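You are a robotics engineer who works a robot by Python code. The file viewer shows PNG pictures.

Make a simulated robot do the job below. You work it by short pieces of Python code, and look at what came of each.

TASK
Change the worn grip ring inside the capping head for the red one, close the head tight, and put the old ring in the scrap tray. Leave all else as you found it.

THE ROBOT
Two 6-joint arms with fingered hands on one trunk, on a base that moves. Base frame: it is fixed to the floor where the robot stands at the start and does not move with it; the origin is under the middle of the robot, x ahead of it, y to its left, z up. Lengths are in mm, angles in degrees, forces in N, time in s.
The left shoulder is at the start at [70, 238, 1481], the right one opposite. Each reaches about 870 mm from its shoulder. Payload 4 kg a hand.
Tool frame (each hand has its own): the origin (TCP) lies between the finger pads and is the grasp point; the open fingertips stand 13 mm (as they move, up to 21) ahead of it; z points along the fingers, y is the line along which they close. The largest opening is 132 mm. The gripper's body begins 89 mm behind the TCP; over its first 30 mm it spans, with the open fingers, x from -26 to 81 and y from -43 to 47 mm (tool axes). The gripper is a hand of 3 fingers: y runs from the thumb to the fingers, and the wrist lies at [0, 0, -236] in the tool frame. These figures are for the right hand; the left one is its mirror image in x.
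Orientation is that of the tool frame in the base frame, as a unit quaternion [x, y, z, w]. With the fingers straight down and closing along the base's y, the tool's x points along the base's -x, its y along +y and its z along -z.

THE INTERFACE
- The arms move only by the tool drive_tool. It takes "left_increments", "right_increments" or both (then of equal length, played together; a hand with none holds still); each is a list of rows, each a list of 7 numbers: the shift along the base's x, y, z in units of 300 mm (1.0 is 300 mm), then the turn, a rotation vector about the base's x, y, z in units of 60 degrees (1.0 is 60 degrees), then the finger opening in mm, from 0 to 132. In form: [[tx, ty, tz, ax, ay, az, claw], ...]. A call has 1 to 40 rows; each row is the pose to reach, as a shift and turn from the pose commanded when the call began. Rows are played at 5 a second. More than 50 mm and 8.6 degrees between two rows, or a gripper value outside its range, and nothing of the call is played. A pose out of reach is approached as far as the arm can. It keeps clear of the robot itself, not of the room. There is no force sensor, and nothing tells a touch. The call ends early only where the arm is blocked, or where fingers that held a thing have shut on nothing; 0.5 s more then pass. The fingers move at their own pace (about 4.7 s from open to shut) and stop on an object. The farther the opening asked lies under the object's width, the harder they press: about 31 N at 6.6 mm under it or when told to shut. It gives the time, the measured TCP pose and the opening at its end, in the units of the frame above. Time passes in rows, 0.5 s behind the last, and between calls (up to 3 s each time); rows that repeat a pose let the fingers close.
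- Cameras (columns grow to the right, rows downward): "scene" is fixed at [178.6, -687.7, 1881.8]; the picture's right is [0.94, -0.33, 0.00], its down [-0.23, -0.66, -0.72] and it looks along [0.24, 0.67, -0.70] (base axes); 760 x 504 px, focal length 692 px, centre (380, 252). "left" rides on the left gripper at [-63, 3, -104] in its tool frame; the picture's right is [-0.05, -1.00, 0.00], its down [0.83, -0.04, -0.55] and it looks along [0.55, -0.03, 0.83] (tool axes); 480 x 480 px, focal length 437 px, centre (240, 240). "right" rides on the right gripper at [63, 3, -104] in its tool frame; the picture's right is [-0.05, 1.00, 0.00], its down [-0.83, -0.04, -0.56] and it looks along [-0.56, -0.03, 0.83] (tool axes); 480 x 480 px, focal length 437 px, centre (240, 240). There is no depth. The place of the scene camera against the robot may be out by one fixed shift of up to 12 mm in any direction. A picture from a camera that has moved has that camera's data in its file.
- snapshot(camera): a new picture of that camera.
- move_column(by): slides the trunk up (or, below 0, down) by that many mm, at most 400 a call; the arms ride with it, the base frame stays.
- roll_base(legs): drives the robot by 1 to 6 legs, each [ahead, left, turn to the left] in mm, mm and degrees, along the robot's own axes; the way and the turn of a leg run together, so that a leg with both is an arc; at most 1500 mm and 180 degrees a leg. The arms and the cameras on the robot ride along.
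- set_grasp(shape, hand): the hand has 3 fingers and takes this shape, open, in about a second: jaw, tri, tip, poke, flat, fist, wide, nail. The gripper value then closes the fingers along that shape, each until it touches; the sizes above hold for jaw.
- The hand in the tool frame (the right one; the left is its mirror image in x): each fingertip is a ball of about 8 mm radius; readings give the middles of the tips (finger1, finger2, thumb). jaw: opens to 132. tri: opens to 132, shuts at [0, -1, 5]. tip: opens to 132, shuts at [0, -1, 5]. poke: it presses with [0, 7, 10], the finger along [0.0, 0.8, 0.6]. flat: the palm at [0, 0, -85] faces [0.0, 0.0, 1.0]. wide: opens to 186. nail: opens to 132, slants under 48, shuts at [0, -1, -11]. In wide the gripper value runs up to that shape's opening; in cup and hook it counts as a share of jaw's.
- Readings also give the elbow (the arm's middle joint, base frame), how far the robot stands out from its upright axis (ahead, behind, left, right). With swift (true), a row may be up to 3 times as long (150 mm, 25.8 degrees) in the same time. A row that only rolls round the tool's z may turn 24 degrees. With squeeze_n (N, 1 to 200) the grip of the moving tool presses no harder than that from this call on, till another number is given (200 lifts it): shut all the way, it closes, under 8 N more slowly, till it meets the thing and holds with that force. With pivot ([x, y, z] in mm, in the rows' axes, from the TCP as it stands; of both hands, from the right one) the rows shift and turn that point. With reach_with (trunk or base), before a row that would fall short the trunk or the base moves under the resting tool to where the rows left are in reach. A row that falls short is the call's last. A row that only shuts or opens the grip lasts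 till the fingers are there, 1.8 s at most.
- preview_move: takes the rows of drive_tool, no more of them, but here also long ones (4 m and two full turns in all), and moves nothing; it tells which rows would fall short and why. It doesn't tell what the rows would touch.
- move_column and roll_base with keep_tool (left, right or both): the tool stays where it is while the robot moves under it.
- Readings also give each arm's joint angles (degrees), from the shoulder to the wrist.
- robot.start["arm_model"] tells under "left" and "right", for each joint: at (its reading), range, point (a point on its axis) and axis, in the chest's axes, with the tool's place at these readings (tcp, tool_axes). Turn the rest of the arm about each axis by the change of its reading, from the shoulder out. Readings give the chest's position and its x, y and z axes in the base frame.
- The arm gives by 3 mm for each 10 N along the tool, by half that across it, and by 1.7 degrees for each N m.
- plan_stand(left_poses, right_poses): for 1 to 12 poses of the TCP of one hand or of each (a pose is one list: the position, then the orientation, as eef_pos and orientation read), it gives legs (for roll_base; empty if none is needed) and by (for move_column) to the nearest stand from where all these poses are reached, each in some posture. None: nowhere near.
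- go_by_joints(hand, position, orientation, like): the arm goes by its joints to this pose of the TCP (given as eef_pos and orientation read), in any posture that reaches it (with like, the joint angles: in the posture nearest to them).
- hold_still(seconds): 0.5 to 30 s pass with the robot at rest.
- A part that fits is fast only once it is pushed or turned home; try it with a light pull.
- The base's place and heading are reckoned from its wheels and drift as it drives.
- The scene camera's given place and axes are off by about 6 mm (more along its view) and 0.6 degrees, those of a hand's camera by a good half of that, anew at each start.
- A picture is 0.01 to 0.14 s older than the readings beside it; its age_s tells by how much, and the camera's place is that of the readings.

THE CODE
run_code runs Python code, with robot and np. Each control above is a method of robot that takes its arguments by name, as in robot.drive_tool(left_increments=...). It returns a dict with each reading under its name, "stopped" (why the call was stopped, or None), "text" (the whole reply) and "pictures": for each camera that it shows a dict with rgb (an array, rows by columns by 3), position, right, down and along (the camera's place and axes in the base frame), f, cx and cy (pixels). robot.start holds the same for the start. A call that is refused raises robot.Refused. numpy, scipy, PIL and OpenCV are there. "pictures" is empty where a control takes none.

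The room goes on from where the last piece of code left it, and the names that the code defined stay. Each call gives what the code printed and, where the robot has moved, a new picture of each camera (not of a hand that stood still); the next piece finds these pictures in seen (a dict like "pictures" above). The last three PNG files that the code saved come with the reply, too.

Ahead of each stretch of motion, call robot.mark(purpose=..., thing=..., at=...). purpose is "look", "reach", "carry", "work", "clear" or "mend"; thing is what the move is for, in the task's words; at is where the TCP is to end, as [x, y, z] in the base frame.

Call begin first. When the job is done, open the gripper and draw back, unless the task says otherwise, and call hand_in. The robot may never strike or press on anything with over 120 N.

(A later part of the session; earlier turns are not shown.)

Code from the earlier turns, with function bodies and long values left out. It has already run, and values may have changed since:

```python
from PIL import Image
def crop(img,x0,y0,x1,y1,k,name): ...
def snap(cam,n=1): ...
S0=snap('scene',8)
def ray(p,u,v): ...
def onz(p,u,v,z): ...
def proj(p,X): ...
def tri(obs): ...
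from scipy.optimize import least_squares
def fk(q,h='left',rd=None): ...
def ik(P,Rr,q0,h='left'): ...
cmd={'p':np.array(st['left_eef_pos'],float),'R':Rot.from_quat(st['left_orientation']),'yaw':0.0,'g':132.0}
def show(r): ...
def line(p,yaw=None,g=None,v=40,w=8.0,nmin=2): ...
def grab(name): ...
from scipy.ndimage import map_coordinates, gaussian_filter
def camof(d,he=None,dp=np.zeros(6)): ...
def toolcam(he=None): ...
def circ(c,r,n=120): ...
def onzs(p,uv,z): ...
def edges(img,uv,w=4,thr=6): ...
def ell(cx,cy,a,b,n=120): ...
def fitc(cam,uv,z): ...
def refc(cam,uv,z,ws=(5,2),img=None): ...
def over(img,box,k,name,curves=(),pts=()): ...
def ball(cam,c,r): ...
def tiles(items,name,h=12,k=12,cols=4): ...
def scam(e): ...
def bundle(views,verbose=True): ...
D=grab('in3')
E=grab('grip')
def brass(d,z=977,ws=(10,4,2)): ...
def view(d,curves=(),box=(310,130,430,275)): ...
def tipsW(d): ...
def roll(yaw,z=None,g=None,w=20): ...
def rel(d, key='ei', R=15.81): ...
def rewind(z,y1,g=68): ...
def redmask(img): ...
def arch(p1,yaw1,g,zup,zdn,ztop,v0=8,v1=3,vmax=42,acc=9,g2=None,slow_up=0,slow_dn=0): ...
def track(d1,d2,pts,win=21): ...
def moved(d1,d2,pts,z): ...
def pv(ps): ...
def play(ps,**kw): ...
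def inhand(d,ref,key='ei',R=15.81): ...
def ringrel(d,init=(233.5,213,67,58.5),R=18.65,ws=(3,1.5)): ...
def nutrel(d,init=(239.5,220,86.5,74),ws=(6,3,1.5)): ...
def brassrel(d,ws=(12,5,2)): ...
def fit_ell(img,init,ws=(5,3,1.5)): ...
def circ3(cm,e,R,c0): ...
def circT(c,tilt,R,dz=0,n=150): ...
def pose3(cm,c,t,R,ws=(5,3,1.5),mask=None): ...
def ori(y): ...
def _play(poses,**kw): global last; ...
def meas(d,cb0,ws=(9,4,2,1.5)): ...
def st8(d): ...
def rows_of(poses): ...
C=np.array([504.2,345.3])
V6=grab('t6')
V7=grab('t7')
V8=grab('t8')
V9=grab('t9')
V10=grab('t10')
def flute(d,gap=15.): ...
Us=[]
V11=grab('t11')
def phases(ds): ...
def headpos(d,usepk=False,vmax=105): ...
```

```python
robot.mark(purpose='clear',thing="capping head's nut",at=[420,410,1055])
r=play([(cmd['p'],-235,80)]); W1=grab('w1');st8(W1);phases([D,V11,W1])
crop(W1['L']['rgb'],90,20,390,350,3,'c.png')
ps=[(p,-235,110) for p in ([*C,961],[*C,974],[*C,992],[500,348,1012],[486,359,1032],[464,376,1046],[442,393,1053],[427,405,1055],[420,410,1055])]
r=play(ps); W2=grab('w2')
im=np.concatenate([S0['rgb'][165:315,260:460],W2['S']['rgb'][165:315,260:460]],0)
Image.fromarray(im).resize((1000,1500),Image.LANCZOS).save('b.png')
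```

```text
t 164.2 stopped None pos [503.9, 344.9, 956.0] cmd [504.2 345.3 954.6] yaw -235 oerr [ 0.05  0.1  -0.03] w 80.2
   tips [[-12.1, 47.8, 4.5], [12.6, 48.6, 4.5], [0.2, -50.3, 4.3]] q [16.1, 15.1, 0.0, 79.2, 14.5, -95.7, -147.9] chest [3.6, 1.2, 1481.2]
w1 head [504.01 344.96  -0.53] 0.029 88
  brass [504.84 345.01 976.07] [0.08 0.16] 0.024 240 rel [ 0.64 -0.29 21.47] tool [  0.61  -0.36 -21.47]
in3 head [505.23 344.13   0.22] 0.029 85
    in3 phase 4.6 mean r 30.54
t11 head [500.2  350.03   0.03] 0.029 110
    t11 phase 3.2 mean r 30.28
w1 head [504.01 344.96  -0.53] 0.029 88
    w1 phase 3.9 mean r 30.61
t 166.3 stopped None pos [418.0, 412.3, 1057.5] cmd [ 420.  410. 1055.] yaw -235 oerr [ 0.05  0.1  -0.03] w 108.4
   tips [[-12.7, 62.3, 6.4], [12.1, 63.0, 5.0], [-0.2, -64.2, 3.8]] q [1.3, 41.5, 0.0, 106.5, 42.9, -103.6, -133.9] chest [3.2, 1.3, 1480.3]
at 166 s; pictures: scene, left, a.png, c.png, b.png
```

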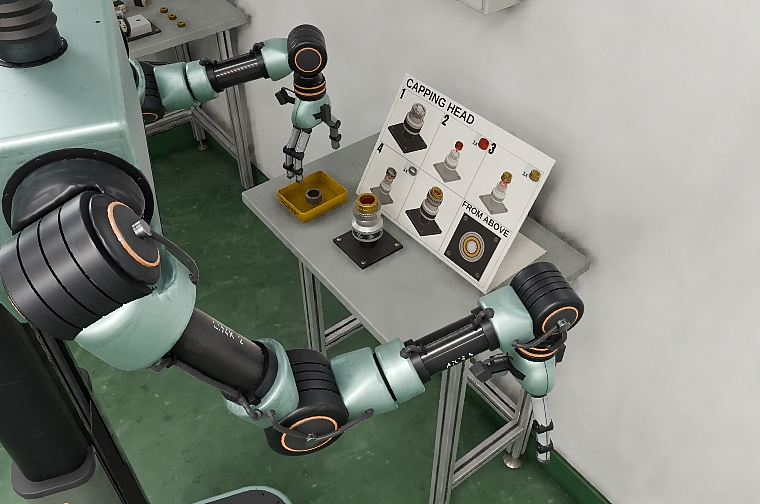

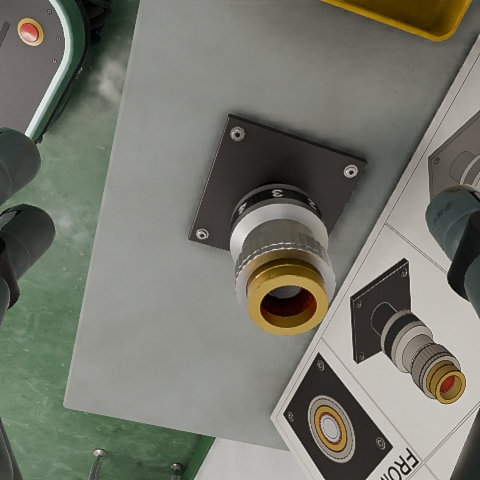

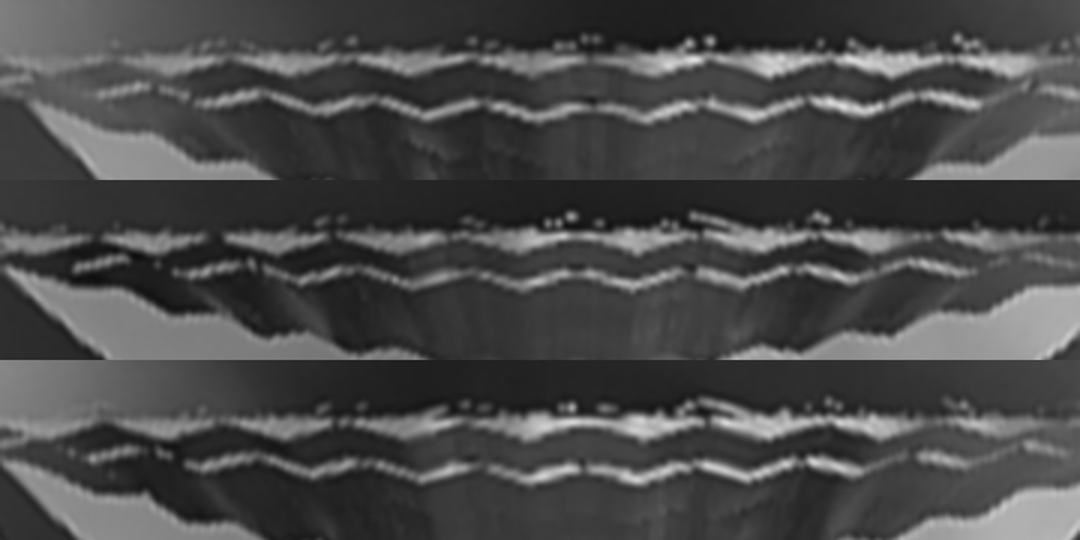

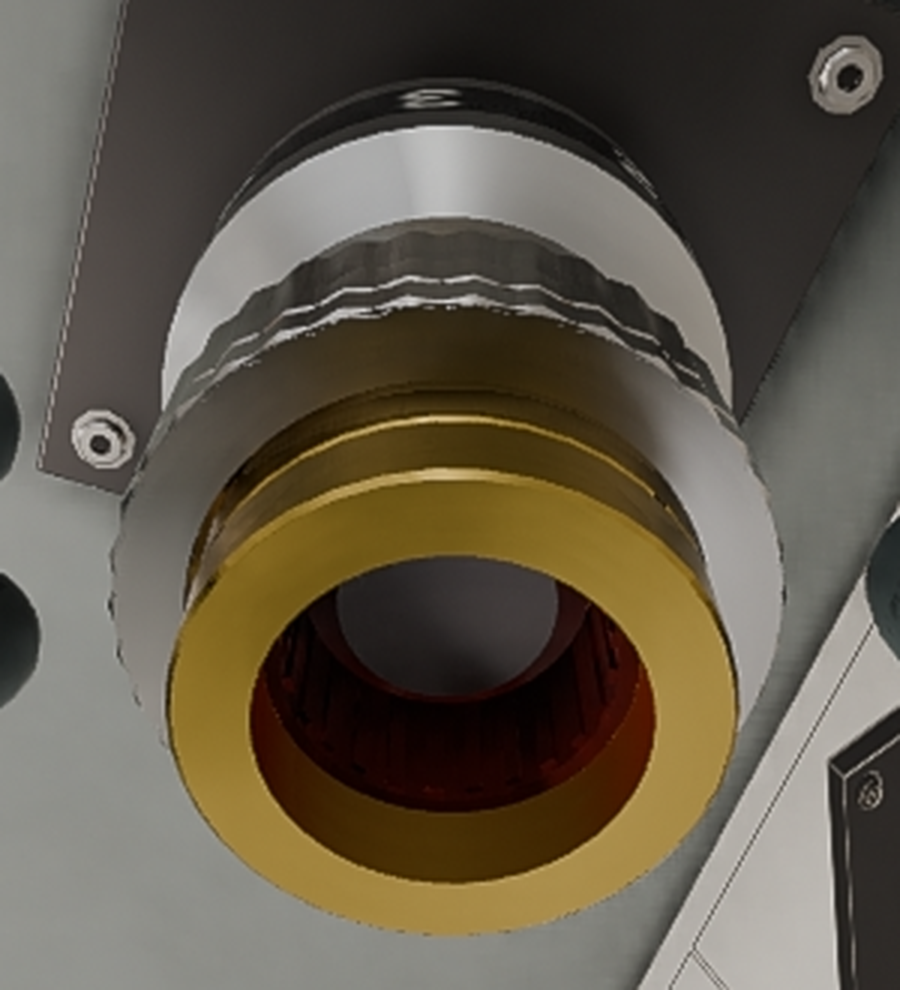

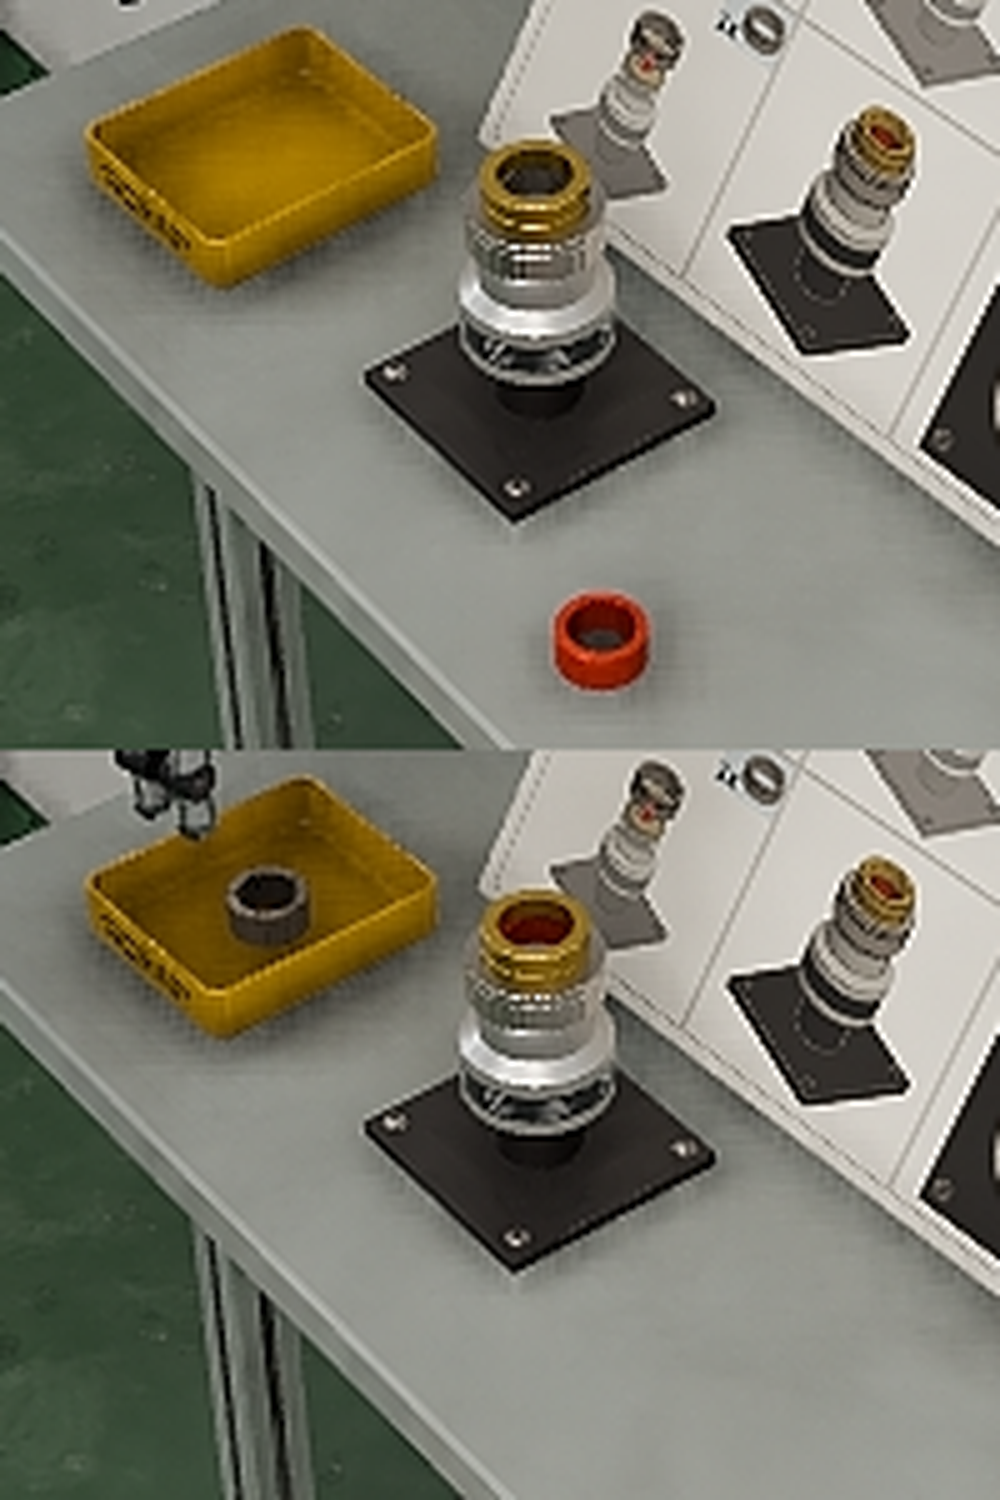

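Request:
hand_in()

```text
Handed in.
```

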